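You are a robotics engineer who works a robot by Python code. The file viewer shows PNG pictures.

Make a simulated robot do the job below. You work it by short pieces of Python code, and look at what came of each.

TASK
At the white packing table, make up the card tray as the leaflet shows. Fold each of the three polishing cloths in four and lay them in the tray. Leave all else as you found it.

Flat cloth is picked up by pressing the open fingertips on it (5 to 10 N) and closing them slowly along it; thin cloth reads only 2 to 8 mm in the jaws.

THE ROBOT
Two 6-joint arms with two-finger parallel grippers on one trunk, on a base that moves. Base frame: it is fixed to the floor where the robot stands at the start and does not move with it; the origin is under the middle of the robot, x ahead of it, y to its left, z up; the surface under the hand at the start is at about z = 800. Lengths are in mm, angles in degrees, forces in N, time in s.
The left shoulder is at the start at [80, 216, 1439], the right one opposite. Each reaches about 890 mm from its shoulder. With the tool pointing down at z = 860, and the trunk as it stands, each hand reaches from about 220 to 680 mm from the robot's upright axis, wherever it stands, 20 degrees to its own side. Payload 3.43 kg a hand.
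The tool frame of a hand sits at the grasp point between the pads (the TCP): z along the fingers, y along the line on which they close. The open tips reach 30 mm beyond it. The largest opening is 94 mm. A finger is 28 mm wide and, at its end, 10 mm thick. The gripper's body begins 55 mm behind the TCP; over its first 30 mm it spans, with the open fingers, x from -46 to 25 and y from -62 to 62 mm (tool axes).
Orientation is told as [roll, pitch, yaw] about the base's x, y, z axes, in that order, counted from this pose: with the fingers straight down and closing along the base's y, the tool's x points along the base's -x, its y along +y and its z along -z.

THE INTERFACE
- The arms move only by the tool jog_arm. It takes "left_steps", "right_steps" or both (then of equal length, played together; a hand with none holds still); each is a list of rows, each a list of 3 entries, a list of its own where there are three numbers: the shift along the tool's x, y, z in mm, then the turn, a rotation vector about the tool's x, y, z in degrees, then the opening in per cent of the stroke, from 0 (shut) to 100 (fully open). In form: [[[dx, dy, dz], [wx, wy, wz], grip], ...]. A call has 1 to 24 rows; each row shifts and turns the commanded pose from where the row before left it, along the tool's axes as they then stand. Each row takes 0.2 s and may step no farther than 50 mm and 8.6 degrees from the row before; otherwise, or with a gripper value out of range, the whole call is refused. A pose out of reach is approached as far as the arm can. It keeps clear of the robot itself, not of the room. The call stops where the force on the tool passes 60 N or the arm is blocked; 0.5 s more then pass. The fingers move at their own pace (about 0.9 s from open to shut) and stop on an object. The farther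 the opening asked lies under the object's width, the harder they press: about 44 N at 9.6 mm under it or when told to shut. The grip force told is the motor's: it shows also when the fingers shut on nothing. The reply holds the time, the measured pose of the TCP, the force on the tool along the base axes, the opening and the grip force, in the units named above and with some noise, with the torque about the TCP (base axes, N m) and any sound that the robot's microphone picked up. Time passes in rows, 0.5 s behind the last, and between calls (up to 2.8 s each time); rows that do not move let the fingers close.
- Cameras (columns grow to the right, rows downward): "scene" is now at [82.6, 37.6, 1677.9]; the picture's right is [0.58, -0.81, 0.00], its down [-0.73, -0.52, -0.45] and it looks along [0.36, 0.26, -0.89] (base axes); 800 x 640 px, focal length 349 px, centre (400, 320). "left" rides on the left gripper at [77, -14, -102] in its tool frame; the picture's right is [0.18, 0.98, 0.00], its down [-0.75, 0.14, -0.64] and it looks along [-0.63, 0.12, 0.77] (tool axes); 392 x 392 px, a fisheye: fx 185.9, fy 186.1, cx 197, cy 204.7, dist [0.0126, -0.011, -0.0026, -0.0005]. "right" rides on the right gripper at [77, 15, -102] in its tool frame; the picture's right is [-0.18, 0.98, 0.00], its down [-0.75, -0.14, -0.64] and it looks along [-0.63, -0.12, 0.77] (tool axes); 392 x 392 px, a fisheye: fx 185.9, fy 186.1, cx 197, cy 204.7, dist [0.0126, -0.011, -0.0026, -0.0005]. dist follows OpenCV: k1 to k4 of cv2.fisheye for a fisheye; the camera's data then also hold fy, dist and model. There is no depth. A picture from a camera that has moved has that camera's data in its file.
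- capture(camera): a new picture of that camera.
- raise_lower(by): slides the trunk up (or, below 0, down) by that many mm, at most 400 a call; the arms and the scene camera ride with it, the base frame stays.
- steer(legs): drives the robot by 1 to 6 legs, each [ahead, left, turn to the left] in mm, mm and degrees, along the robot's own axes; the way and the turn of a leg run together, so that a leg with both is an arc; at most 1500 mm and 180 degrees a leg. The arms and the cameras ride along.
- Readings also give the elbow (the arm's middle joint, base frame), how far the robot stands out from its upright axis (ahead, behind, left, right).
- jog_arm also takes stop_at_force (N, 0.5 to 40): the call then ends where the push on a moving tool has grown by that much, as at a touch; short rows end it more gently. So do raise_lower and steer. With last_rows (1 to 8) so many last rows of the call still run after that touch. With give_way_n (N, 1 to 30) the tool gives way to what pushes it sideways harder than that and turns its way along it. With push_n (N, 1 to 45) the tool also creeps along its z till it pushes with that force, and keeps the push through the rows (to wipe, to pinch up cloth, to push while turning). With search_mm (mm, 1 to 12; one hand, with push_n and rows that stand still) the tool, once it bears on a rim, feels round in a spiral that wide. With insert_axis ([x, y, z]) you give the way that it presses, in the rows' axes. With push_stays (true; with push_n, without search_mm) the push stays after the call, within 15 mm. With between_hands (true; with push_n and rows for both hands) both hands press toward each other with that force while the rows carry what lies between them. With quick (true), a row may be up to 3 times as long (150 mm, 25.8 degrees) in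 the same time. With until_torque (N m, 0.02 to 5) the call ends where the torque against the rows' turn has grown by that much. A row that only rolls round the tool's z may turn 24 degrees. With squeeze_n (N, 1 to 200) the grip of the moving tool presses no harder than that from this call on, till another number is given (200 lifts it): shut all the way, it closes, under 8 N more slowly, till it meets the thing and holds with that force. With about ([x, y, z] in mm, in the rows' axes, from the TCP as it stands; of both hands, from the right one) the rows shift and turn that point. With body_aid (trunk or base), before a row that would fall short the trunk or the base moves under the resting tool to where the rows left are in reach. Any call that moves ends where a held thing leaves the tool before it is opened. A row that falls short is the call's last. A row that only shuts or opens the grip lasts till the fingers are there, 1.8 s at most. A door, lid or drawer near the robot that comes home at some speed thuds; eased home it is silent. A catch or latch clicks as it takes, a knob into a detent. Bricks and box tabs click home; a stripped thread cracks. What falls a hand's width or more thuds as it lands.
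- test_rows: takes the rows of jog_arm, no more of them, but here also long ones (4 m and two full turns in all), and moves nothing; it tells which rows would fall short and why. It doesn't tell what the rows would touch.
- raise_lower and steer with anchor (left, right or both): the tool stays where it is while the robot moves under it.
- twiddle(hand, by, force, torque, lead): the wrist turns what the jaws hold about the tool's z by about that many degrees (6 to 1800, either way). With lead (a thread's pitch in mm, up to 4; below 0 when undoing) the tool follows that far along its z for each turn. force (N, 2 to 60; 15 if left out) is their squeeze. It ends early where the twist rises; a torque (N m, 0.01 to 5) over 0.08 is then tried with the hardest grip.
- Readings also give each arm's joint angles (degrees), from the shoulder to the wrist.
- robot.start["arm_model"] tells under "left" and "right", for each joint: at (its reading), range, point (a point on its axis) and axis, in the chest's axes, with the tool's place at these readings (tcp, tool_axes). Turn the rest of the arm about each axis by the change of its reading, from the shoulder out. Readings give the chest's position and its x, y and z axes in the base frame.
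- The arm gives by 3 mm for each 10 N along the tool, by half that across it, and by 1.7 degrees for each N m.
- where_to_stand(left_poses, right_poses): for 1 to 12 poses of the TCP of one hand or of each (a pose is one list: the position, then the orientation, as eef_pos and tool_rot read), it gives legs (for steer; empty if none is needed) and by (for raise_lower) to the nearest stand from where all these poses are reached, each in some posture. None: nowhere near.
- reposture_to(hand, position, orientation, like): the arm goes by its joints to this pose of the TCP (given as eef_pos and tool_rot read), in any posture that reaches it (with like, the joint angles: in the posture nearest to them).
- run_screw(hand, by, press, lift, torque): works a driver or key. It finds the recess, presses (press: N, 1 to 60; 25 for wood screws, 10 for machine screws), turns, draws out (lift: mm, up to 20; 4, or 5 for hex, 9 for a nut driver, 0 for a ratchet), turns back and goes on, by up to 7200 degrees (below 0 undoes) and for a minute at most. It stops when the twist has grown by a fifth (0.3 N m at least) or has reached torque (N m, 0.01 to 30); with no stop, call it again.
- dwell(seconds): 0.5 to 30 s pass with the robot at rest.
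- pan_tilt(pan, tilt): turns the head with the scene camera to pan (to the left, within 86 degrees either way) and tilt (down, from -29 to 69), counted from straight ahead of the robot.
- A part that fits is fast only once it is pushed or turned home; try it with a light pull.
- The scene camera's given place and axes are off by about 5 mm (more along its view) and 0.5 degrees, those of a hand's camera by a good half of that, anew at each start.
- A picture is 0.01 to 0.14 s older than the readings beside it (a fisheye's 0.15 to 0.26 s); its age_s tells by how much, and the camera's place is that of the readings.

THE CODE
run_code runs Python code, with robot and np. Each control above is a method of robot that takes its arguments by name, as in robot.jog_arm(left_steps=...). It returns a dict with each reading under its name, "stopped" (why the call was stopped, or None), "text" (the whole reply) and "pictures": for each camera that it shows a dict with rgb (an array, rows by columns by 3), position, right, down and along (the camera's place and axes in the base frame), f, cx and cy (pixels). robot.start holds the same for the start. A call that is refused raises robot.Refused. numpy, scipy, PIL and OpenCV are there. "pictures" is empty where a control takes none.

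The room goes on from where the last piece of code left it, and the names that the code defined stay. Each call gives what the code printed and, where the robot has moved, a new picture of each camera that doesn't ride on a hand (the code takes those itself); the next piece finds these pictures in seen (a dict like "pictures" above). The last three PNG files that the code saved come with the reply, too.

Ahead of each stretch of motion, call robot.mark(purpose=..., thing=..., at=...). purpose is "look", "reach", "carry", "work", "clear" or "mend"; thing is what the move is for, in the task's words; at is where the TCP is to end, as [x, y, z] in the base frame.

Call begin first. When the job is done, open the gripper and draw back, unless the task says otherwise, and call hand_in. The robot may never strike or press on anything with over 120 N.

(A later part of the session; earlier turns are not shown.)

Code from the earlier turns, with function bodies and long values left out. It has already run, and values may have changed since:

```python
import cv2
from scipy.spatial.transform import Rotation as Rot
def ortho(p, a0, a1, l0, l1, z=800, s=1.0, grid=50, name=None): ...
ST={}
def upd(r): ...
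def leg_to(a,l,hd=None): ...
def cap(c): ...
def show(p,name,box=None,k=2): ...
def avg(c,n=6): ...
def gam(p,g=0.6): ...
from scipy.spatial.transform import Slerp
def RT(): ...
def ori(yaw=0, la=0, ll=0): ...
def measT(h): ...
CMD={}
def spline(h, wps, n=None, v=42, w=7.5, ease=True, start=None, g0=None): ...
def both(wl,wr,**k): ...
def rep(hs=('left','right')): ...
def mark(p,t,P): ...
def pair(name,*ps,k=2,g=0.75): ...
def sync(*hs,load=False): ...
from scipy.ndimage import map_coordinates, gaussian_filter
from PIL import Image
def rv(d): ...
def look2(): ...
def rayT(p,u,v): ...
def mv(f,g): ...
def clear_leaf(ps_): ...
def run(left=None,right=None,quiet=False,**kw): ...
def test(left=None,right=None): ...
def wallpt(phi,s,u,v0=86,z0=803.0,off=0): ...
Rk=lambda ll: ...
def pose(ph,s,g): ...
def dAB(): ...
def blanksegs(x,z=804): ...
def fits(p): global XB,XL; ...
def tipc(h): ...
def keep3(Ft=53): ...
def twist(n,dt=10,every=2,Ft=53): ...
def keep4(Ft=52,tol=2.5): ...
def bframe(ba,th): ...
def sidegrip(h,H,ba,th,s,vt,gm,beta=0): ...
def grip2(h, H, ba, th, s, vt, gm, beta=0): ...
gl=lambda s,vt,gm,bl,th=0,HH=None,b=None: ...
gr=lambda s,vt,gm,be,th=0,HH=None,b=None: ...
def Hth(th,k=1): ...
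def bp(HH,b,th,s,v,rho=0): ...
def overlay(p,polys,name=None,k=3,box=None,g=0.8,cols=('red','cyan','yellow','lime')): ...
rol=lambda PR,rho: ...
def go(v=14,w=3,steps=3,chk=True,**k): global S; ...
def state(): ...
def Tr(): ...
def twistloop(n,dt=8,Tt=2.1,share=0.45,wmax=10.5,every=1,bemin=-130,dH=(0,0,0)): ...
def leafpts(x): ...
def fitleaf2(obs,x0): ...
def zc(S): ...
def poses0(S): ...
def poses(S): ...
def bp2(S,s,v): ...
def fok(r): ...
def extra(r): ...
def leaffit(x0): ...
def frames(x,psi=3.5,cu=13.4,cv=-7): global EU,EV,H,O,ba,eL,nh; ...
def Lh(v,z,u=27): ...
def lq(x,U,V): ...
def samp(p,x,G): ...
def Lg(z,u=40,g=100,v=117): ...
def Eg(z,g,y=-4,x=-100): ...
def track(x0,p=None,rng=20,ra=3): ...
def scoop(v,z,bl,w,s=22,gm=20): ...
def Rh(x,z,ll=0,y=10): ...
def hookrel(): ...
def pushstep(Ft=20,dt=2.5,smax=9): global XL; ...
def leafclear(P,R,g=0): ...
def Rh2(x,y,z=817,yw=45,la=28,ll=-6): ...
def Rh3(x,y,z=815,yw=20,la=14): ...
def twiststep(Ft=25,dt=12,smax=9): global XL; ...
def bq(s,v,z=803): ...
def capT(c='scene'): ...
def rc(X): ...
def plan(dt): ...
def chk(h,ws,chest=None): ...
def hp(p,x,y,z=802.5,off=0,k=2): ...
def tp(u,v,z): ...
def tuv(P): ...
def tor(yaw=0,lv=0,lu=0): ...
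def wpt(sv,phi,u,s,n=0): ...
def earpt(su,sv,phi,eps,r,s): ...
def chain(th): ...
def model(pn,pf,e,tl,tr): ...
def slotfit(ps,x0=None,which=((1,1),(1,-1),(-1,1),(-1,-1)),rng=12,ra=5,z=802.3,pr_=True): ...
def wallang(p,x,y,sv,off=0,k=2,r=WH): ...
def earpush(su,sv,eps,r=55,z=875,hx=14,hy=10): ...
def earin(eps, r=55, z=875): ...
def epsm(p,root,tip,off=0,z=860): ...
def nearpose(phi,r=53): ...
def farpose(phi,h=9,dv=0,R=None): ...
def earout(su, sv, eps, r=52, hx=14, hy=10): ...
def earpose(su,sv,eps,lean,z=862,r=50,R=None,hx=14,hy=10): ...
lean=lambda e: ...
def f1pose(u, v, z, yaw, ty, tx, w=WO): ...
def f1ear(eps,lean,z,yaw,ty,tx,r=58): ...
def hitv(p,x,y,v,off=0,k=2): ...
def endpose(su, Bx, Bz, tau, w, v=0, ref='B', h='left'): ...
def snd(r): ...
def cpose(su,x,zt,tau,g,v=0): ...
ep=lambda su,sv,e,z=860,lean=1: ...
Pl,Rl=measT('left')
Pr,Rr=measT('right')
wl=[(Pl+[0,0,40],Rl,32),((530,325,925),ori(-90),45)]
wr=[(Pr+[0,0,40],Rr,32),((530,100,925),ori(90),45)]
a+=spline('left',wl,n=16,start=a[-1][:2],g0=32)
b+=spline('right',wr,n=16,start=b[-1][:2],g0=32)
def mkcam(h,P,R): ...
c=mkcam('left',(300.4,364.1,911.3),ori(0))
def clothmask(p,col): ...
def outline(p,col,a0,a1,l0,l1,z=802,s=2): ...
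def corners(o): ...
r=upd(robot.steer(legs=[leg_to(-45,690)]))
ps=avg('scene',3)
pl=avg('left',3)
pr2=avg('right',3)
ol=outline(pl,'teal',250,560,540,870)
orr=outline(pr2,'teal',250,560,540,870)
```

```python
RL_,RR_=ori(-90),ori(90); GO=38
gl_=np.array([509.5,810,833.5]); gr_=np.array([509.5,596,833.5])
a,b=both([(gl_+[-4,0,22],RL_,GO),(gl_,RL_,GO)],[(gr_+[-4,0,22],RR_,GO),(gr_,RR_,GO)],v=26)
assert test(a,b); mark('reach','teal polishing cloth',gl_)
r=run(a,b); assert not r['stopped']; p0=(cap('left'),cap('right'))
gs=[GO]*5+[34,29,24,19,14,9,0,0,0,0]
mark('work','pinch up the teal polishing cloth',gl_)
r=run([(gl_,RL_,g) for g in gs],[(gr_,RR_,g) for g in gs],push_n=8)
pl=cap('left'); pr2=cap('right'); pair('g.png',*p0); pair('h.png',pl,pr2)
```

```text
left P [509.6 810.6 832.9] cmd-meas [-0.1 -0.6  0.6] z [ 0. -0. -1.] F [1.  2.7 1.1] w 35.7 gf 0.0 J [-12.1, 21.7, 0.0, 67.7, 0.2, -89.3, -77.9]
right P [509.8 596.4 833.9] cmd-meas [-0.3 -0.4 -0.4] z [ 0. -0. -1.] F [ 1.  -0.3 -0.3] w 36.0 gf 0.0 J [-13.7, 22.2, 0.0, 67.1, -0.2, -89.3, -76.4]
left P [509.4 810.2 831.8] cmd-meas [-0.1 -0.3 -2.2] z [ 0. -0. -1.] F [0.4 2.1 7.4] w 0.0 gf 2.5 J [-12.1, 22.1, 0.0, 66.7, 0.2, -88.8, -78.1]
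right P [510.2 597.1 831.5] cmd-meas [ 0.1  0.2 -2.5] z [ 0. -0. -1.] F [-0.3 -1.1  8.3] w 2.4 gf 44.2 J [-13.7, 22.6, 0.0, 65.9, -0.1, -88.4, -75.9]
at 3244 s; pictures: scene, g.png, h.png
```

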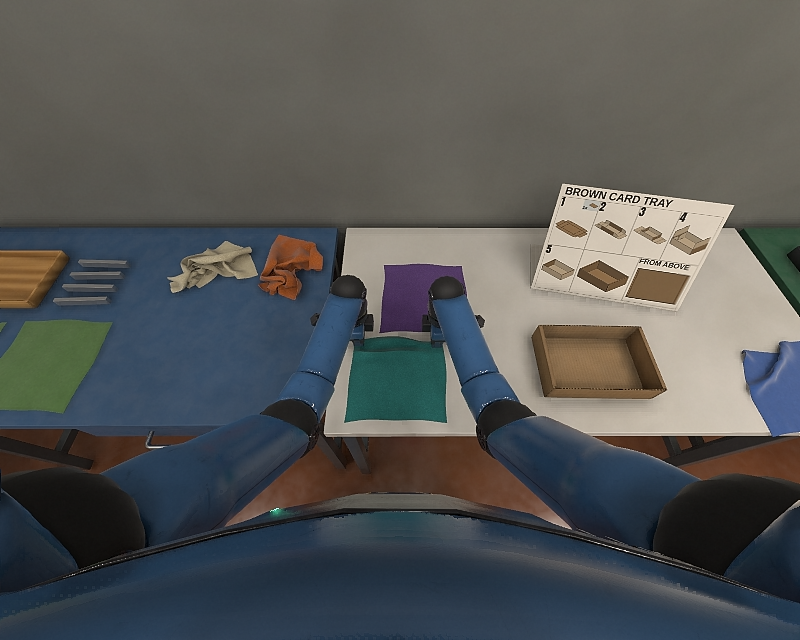

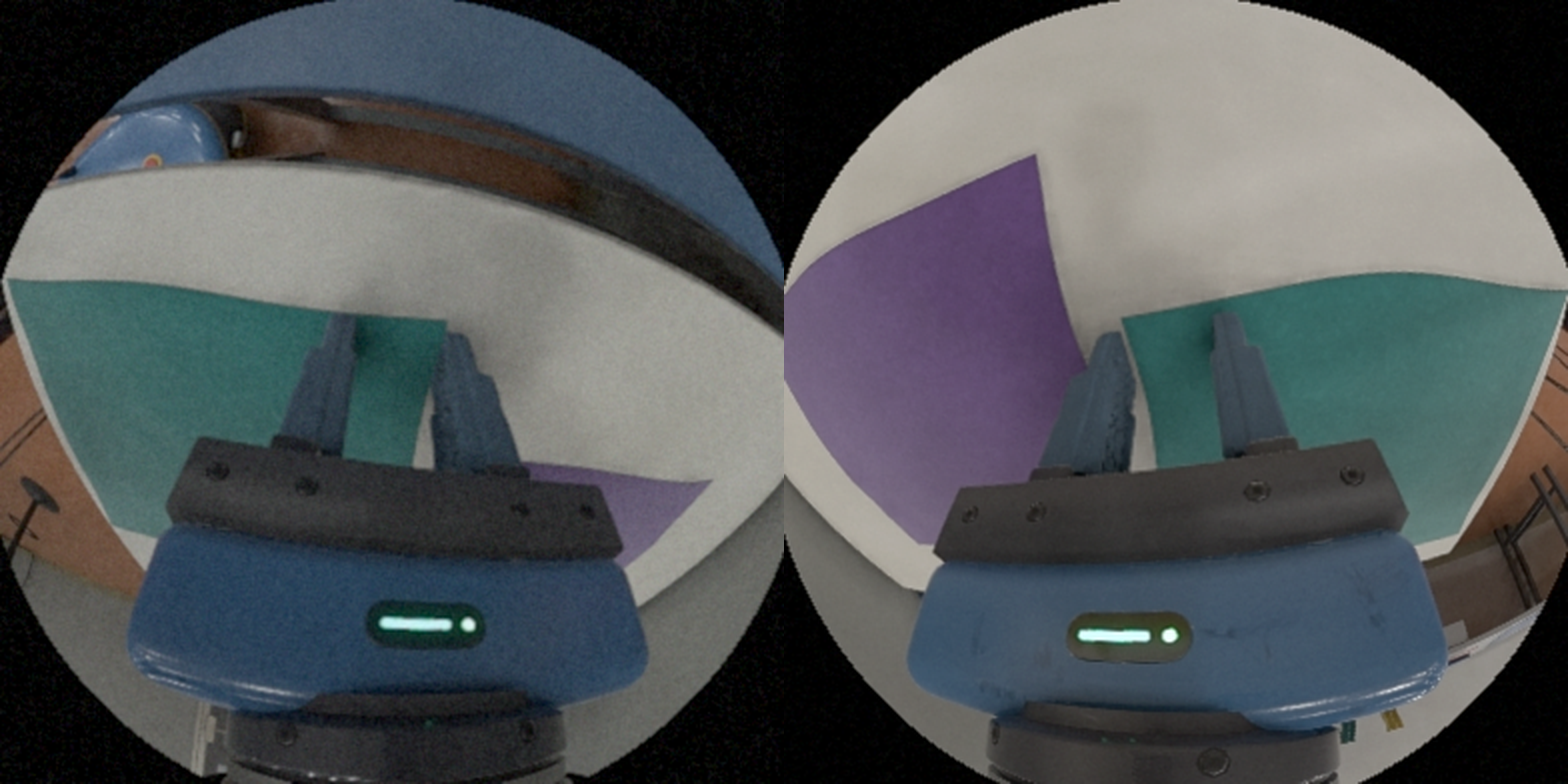

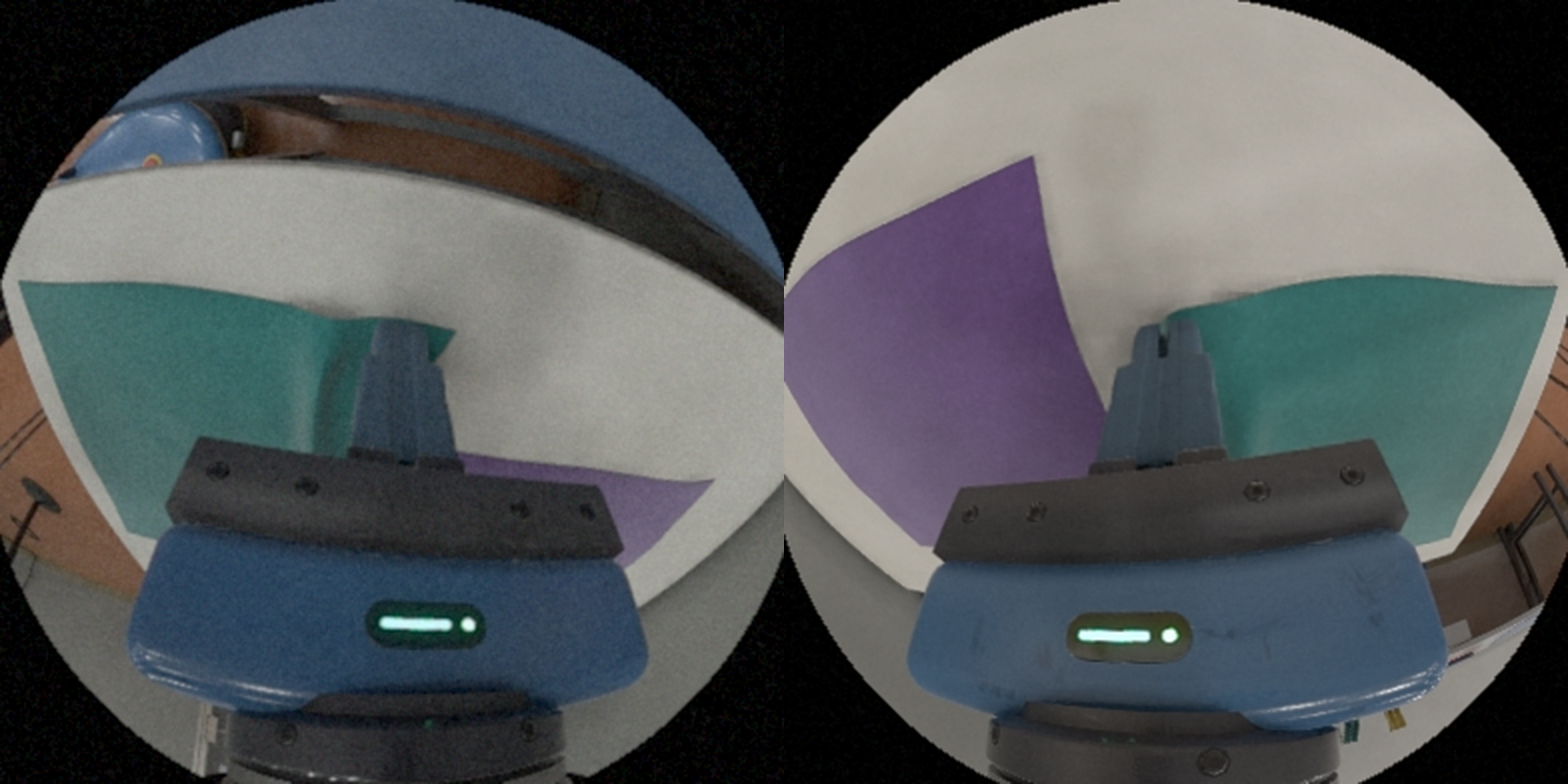

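```python
pl=avg('left',4); ps=avg('scene',3)
I=Image.new('RGB',(1500,800)); I.paste(ortho(gam(pl,0.7),380,580,700,880,z=802,s=4,grid=20),(0,0)); I.paste(ortho(gam(ps,0.7),260,580,560,860,z=802,s=2.5,grid=20),(740,0)); I.save('o.png')
print(r['text'][:600])
```

```text
time_s: 3243.7
left_eef_pos: [-69.1, 954.5, 831.8]
left_tool_rot: [0.0, -0.2, -53.6]
left_ft_force: [-0.9, 1.9, 7.4]
left_mean force: [-0.72, 1.69, 7.71]
left_wrist_torque: [-0.21, -0.15, 0.13]
left_grip_width: 0.0
left_finger_force: 2.5
left_joint angles: [-12.1, 22.1, 0.0, 66.7, 0.2, -88.8, -78.1]
left_elbow: [-357.0, 825.0, 1080.0]
right_eef_pos: [57.7, 783.3, 831.5]
right_tool_rot: [-0.2, 0.1, 126.1]
right_ft_force: [0.4, -1.1, 8.3]
right_mean force: [0.4, -0.57, 7.79]
right_wrist_torque: [-0.19, 0.23, -0.01]
right_grip_width: 2.4
right_finger_force: 44.2
right_joint angles: [-13.7, 22.6,
at 3244 s; pictures: o.png
```

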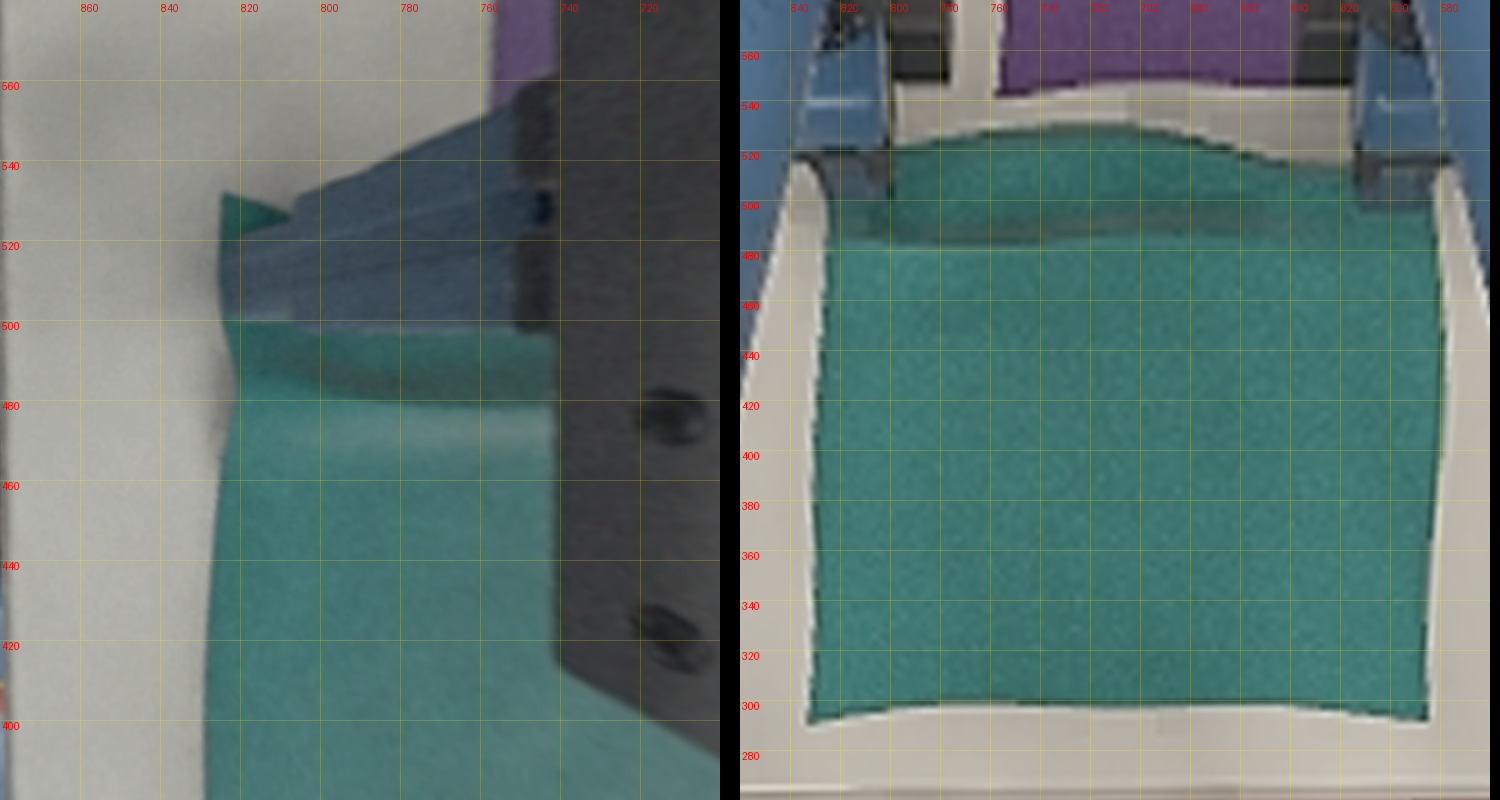

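```python
gl_=np.array([500,809,833.5]); P0=CMD['left'][0]
a=[(P0+[0,0,9],RL_,10),(P0+[-3,0,16],RL_,40),(gl_+[0,0,14],RL_,40),(gl_+[0,0,6],RL_,40),(gl_,RL_,40),(gl_-[0,0,2],RL_,40)]
mark('mend','teal polishing cloth',gl_)
r=run(a,quiet=True); gl_=CMD['left'][0]
gs=[40]*3+[35,30,25,20,15,10,0,0,0,0]
r=run([(gl_,RL_,g) for g in gs],push_n=8); rep(['right'])
pl=cap('left'); pair('h.png',pl)
```

```text
left P [499.7 809.3 831.7] cmd-meas [-0.2 -0.2 -2.1] z [ 0.  0. -1.] F [1.2 1.6 7. ] w 2.8 gf 14.9 J [-12.5, 20.3, 0.0, 69.4, -0.1, -89.7, -77.5]
right P [510.2 597.1 831.5] cmd-meas [ 0.1  0.2 -2.5] z [ 0. -0. -1.] F [-0.1 -0.9  8. ] w 2.4 gf 43.9 J [-13.7, 22.6, 0.0, 65.9, -0.1, -88.4, -75.9]
at 3254 s; pictures: scene, h.png
```

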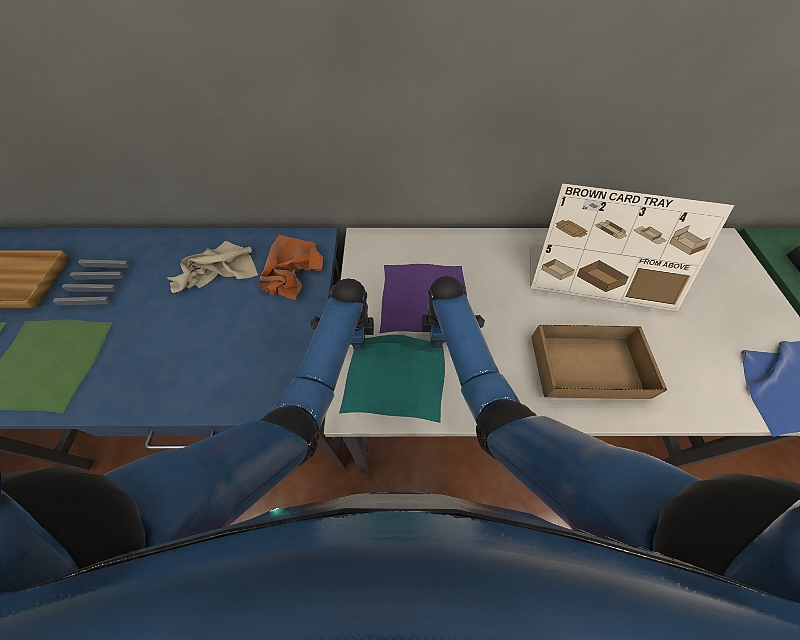

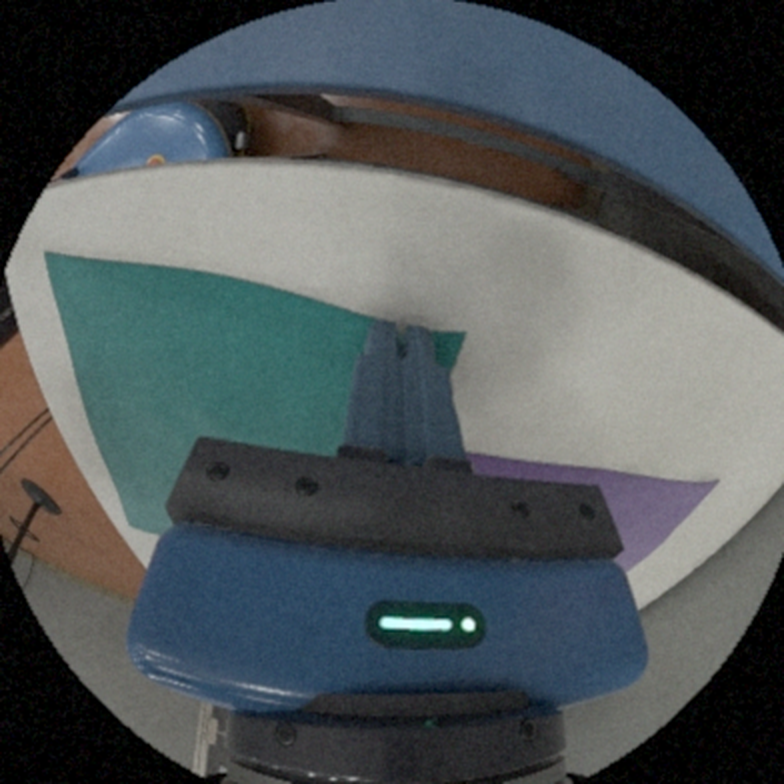

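```python
ps=avg('scene',2); c=corners(outline(ps,'teal',250,470,540,880)); print(c)
def tiltR(R,d,t):
    # lean the hand toward the horizontal direction d by t degrees (tips trail)
    ax=np.cross([0,0,1.],np.r_[d[:2],0]); return rv(ax/np.linalg.norm(ax)*t)@R
def foldpath(h,end,H,tilt,n=20,zend=814,R1=None,t0=0):
    P0,R0=CMD[h]; T0=P0+30*R0[:,2]; d=np.r_[np.asarray(end)[:2]-T0[:2],0]; out=[]
    sl=Slerp([0,1],Rot.from_matrix([R0,tiltR(R0 if R1 is None else R1,d,tilt)]))
    for k in range(1,n+1):
        f=k/n; s=0.5*f+0.5*(0.5-0.5*np.cos(np.pi*f)); T=T0+d*(0.55*s+0.45*(0.5-0.5*np.cos(np.pi*s)))
        T[2]=T0[2]+(zend-T0[2])*s+H*np.sin(np.pi*s); R=sl(s).as_matrix(); out.append((T-30*R[:,2],R,0))
    return out
eL_=np.array([c['NL'][0]+3+58,c['NL'][1]-3-19]); eR_=np.array([c['NR'][0]+3+32,c['NR'][1]-3+13]); print(eL_,eR_)
a=foldpath('left',eL_,54,38); b=foldpath('right',eR_,70,38)
assert test(a,b); mark('work','fold the teal polishing cloth in half',a[-1][0])
r=run(a[:10],b[:10]); p1=cap('scene'); p0=(cap('left'),cap('right'))
if not r['stopped'] and min(ST['left_grip_width'],ST['right_grip_width'])>0.8: r=run(a[10:],b[10:])
pl=cap('left'); pr2=cap('right'); pair('g.png',*p0); pair('h.png',pl,pr2); ps=cap('scene'); show(gam(ps,0.7),'s.png',box=(290,300,500,470),k=5)
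```

```text
{'FL': array([470. , 827.5]), 'FR': array([470. , 581.5]), 'NL': array([315.5, 846.5]), 'NR': array([293. , 602.5])}
[376.5 824.5] [328.  612.5]
left P [428.7 819.3 888.8] cmd-meas [-0.3 -1.4  0.4] z [ 0.32 -0.04 -0.95] F [1.9 2.1 1.5] w 2.4 gf 14.9 J [-14.5, -2.2, 0.0, 106.9, -2.3, -86.1, -76.0]
right P [409.1 604.9 903.3] cmd-meas [0.3 0.8 1.5] z [ 0.32 -0.03 -0.95] F [-0.6 -1.2 -1. ] w 2.4 gf 43.7 J [-22.8, -2.7, 0.0, 110.0, -8.6, -90.5, -68.1]
left P [357.3 827.3 837.2] cmd-meas [ 0.8 -0.6  0.4] z [ 0.61 -0.08 -0.79] F [ 1.1 -1.   1.9] w 2.4 gf 15.2 J [-18.8, -22.6, 0.0, 109.6, -8.7, -50.0, -68.5]
right P [309.3 614.1 836.9] cmd-meas [0.2 0.  0.7] z [ 0.62 -0.04 -0.79] F [0.3 1.3 0.4] w 2.4 gf 43.9 J [-43.9, -23.3, 0.0, 109.8, -31.3, -62.7, -37.2]
at 3260 s; pictures: scene, g.png, h.png, s.png
```

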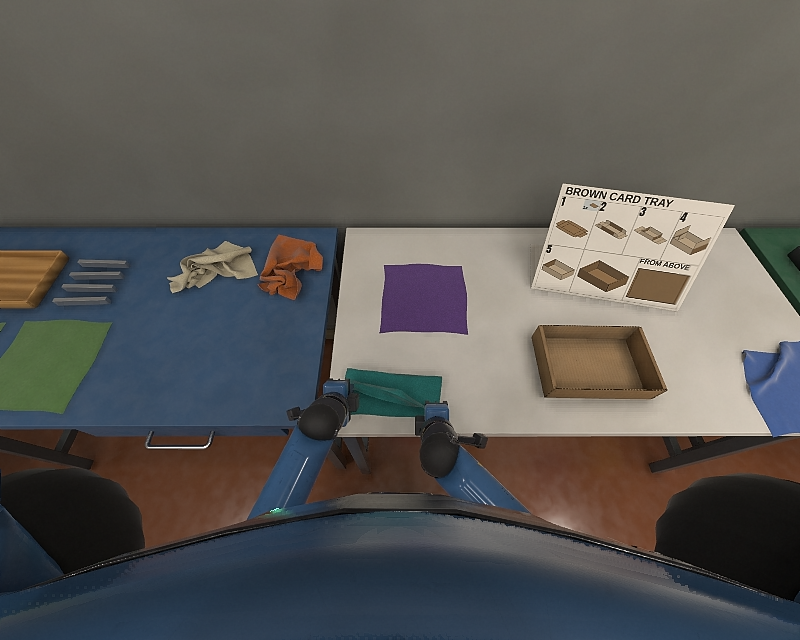

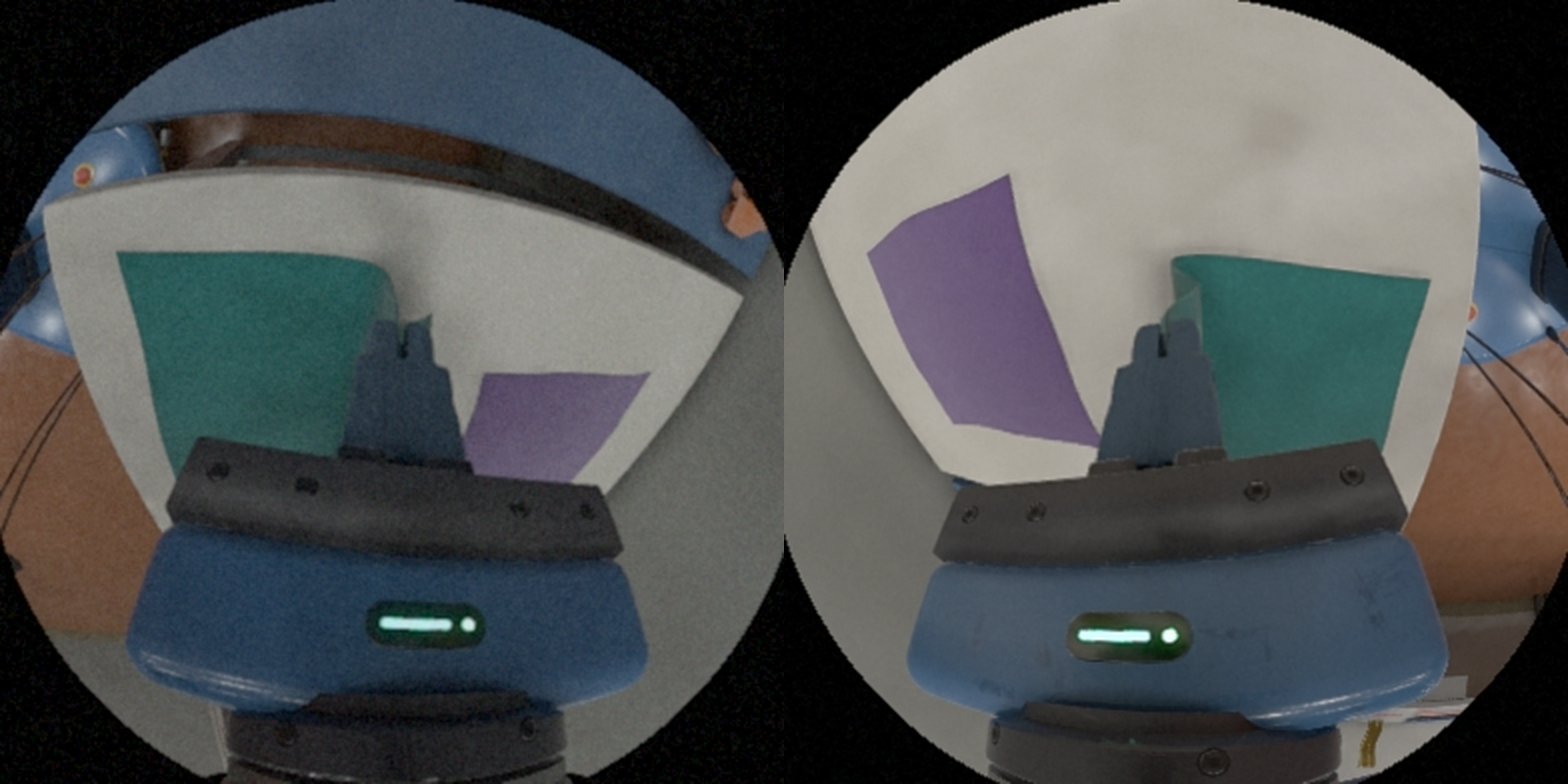

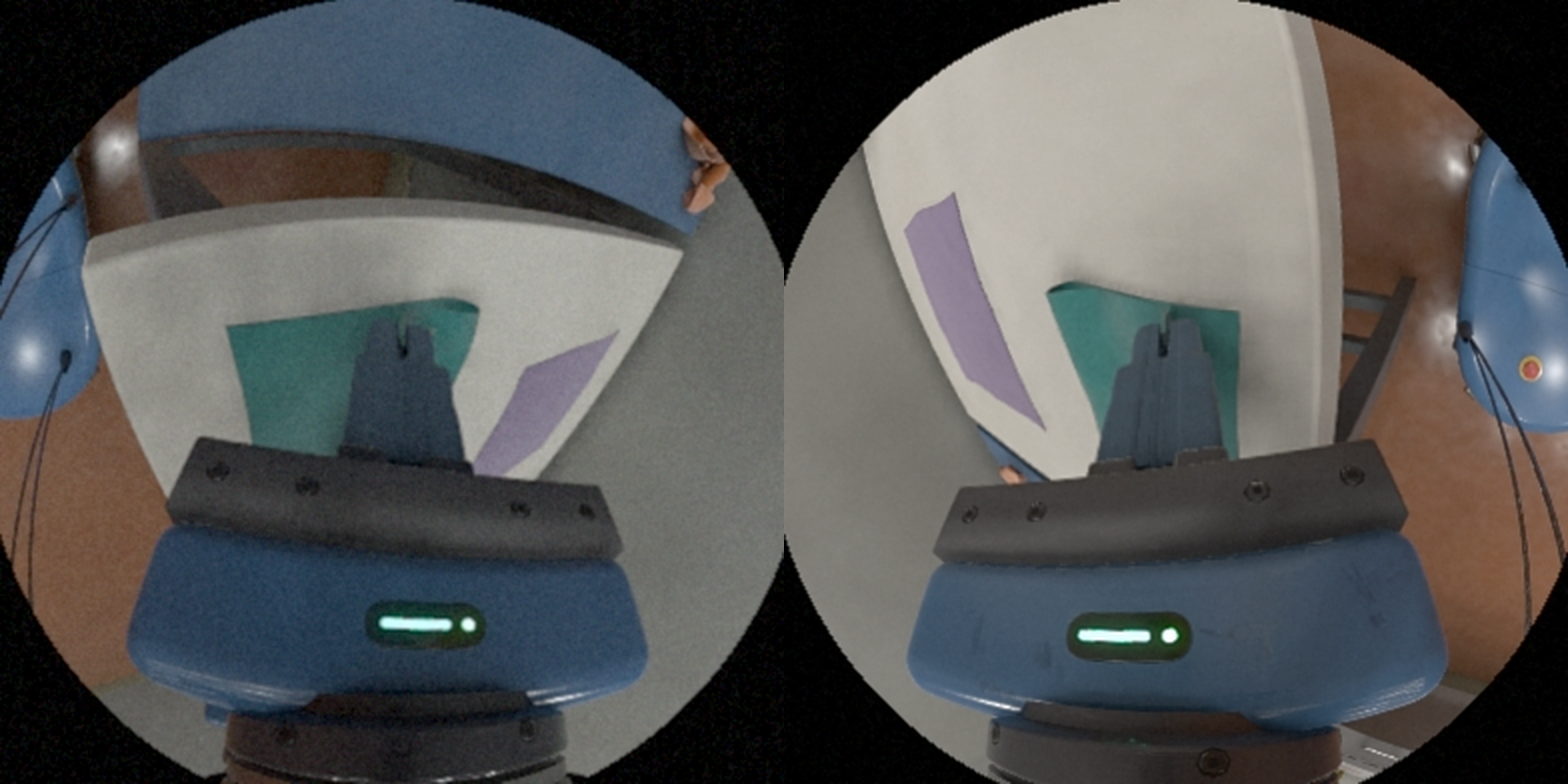

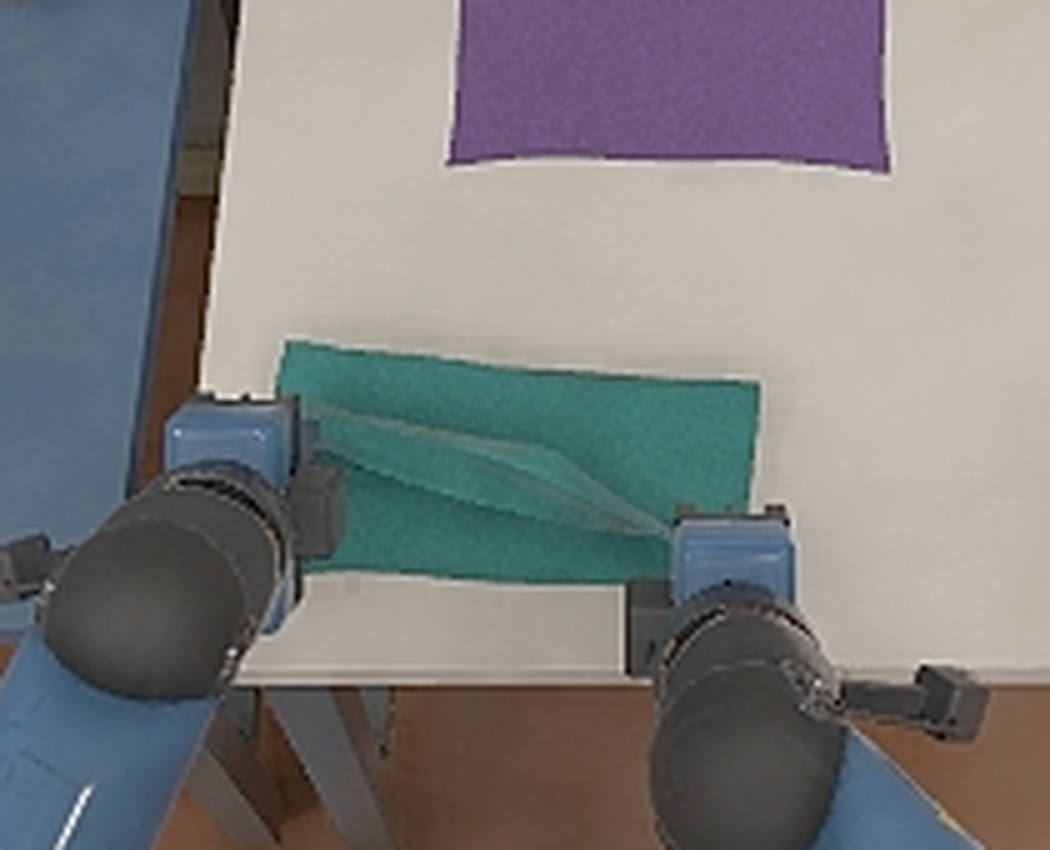

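```python
def release(h,g=36,up=40,back=35,n=6):
    P,R=CMD[h]; d=-R[:,2].copy(); d[2]=0; d/=max(np.linalg.norm(d),1e-6)
    ws=[(P+[0,0,2],R,14),(P+[0,0,5],R,26),(P+[0,0,9]+d*2,R,g),(P+[0,0,11]+d*6,R,g)]
    return ws+spline(h,[(P+[0,0,up]+d*back,R,g)],n=n,start=ws[-1][:2],g0=g)
a=release('left',up=55); b=release('right',up=55,back=25)
assert test(a,b); mark('clear','teal polishing cloth',a[-1][0])
r=run(a,b)
pl=cap('left'); pr2=cap('right'); pair('h.png',pl,pr2); ps=avg('scene',2); show(gam(ps,0.7),'s.png',box=(290,300,500,470),k=5)
```

```text
left P [323.5 832.6 892.1] cmd-meas [-0.1 -1.6  0.5] z [ 0.61 -0.08 -0.79] F [2.3 1.8 1.5] w 33.9 gf 0.0 J [-21.2, -29.0, 0.0, 123.4, -10.1, -57.7, -66.6]
right P [284.3 614.4 891.7] cmd-meas [0.3 1.8 0.9] z [ 0.61 -0.05 -0.79] F [-1.2 -1.8 -0.4] w 33.2 gf 0.2 J [-49.4, -26.5, 0.0, 122.0, -31.3, -73.8, -37.1]
at 3263 s; pictures: scene, h.png, s.png
```

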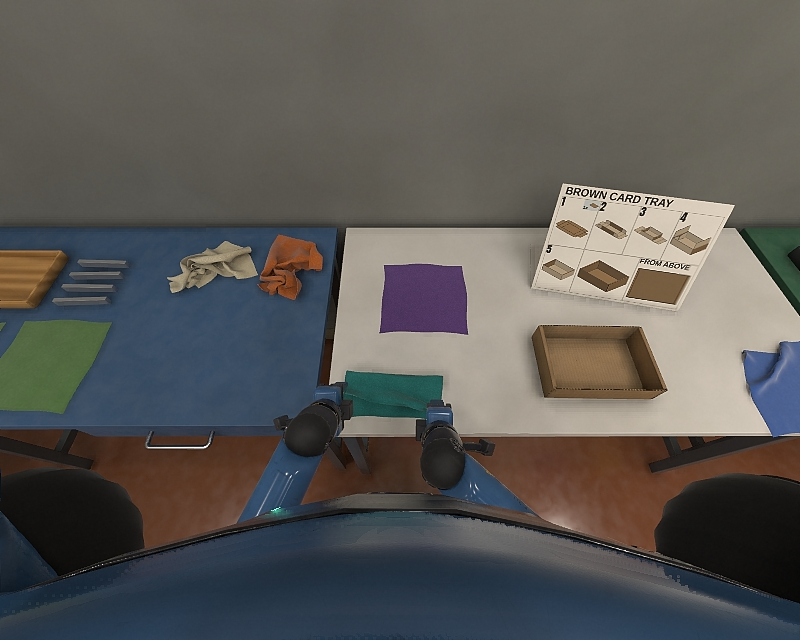

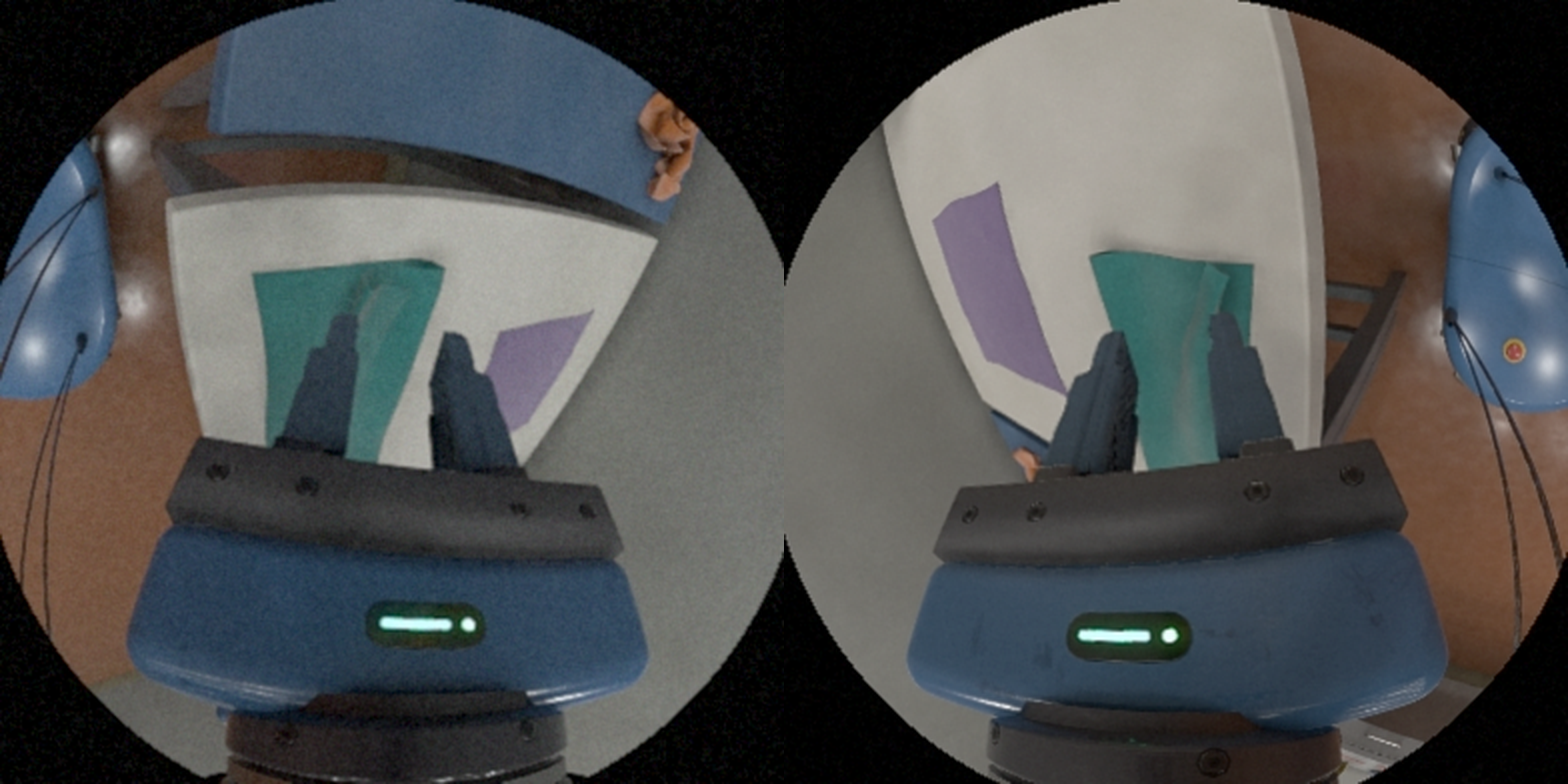

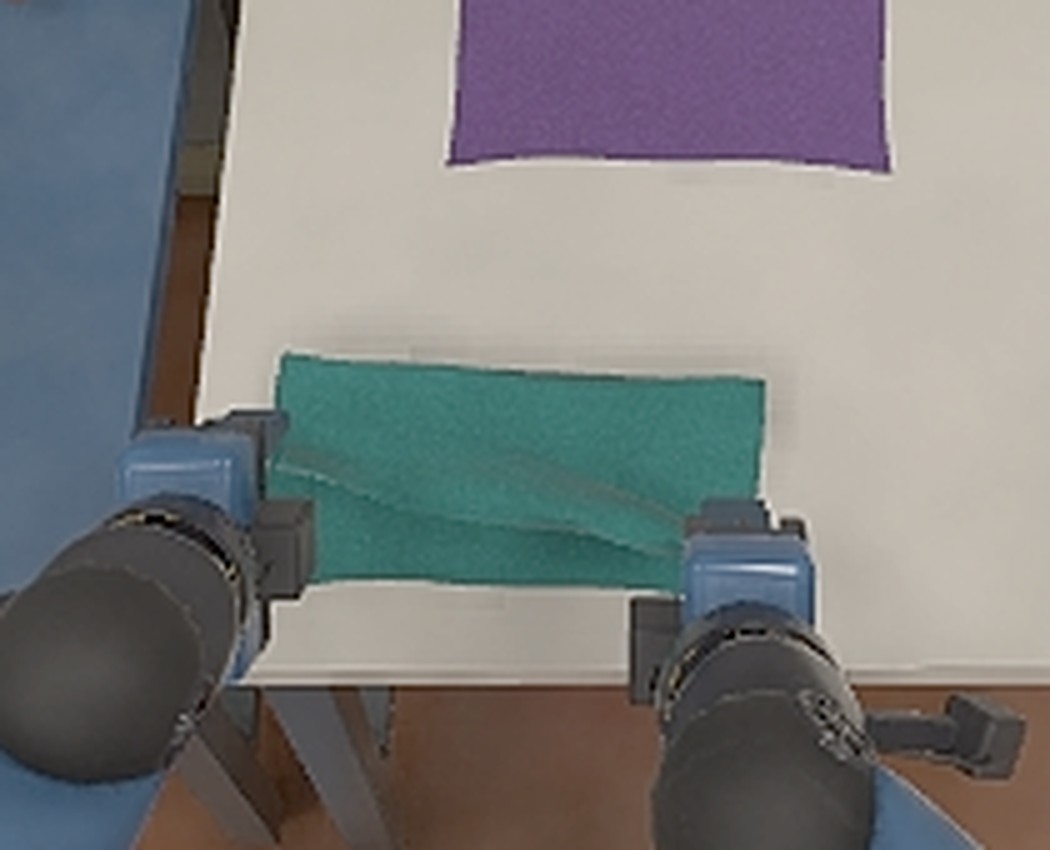

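```python
import inspect
p=avg('scene'); show(p,'s.png',k=1.5)
ortho(p,250,850,450,900,z=803,s=2,name='o.png')
pl=avg('left',3); pr=avg('right',3)
Image.fromarray(np.hstack([pl['rgb'],pr['rgb']])).resize((1568,784),Image.LANCZOS).save('h.png')
rep(['left','right'])
```

```text
left P [323.5 832.6 892.1] cmd-meas [-0.1 -1.6  0.5] z [ 0.61 -0.08 -0.79] F [2.3 1.8 1.5] w 33.9 gf 0.0 J [-21.2, -29.0, 0.0, 123.4, -10.1, -57.7, -66.6]
right P [284.3 614.4 891.7] cmd-meas [0.3 1.8 0.9] z [ 0.61 -0.05 -0.79] F [-1.2 -1.8 -0.4] w 33.2 gf 0.2 J [-49.4, -26.5, 0.0, 122.0, -31.3, -73.8, -37.1]
at 3263 s; pictures: s.png, o.png, h.png
```

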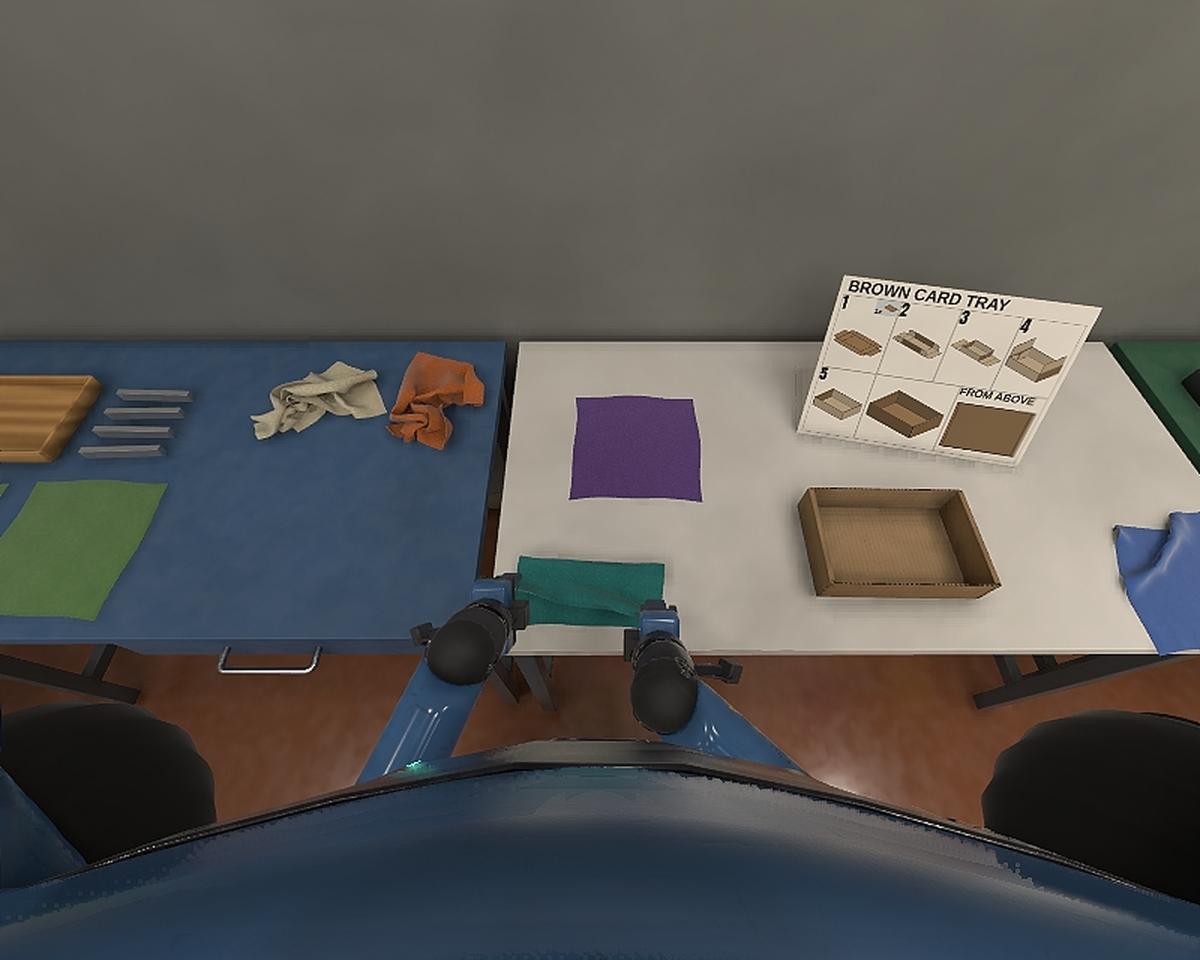

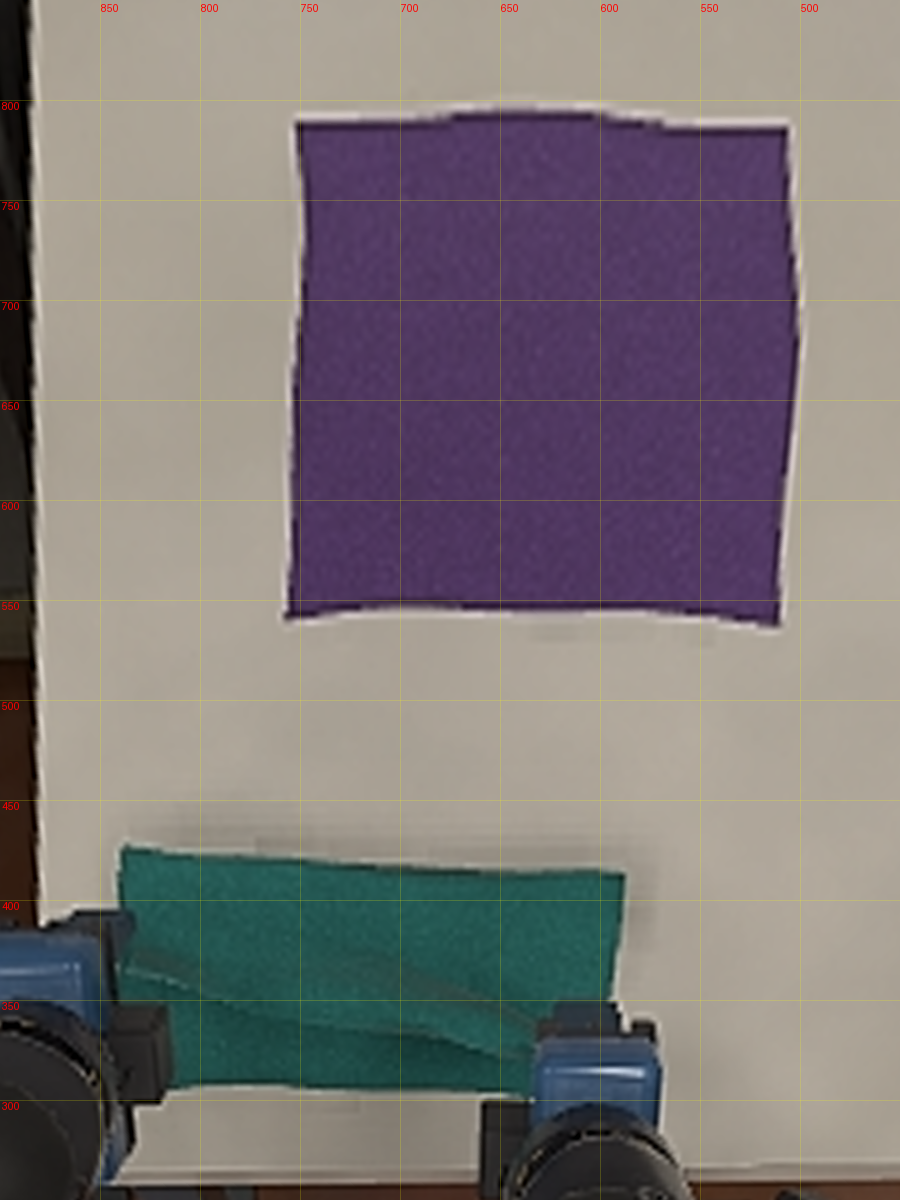

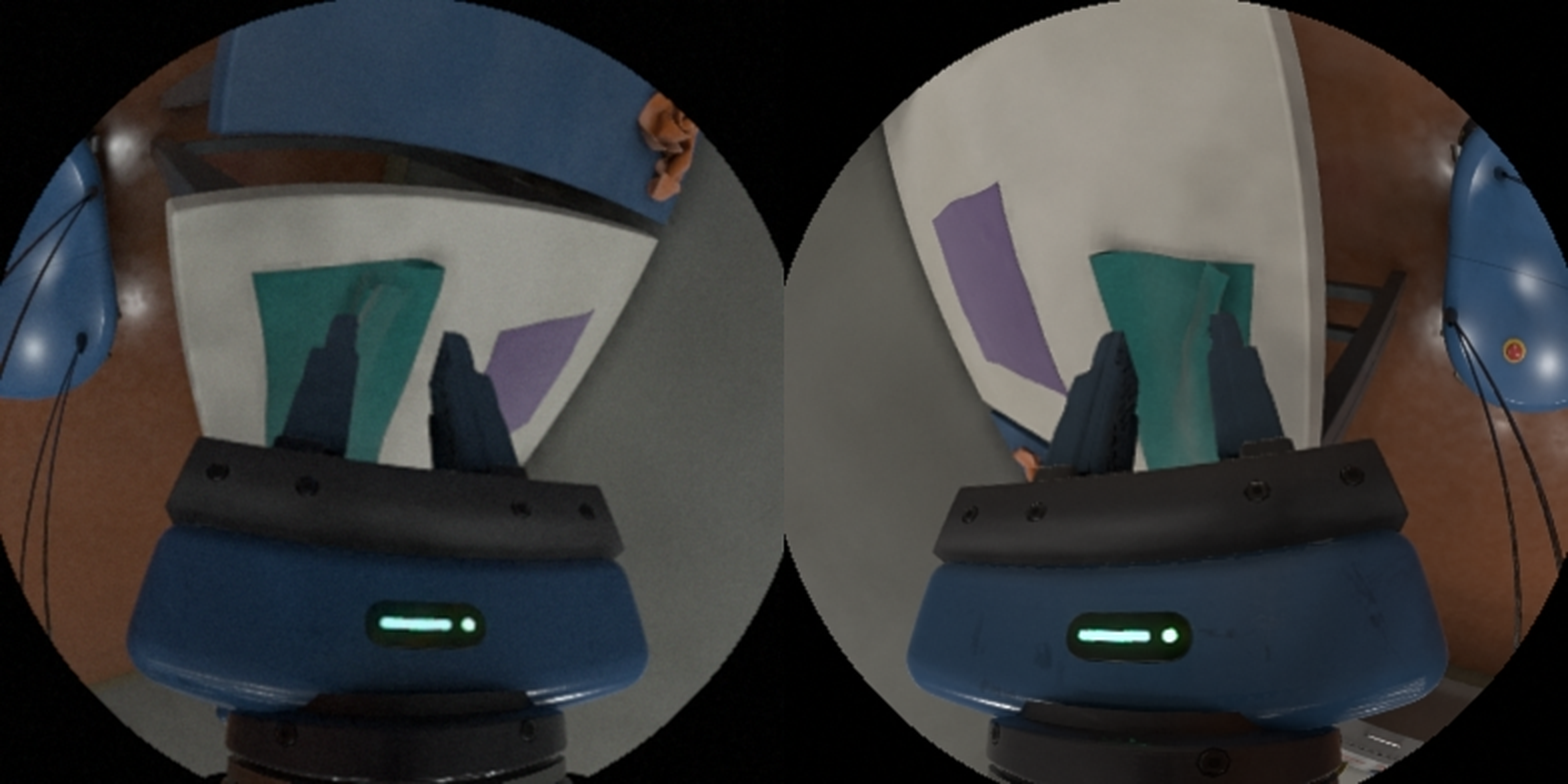

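```python
pl=avg('left',10); pr=avg('right',10); p=avg('scene',10)
def enh(p,box,k,lo=None,hi=None):
    im=p['rgb'][box[1]:box[3],box[0]:box[2]].astype(float)
    lo=10 if lo is None else lo; hi=140 if hi is None else hi
    im=np.clip((im-lo)/(hi-lo),0,1)*255
    return Image.fromarray(im.astype(np.uint8)).resize((int((box[2]-box[0])*k),int((box[3]-box[1])*k)),Image.BICUBIC)
A=enh(pl,(115,115,235,235),7); B=enh(pr,(135,110,255,230),7)
I=Image.new('RGB',(1680,840)); I.paste(A,(0,0)); I.paste(B,(840,0)); I.save('h.png')
enh(p,(330,355,460,430),11).save('s.png')
```

```text
at 3263 s; pictures: h.png, s.png
```

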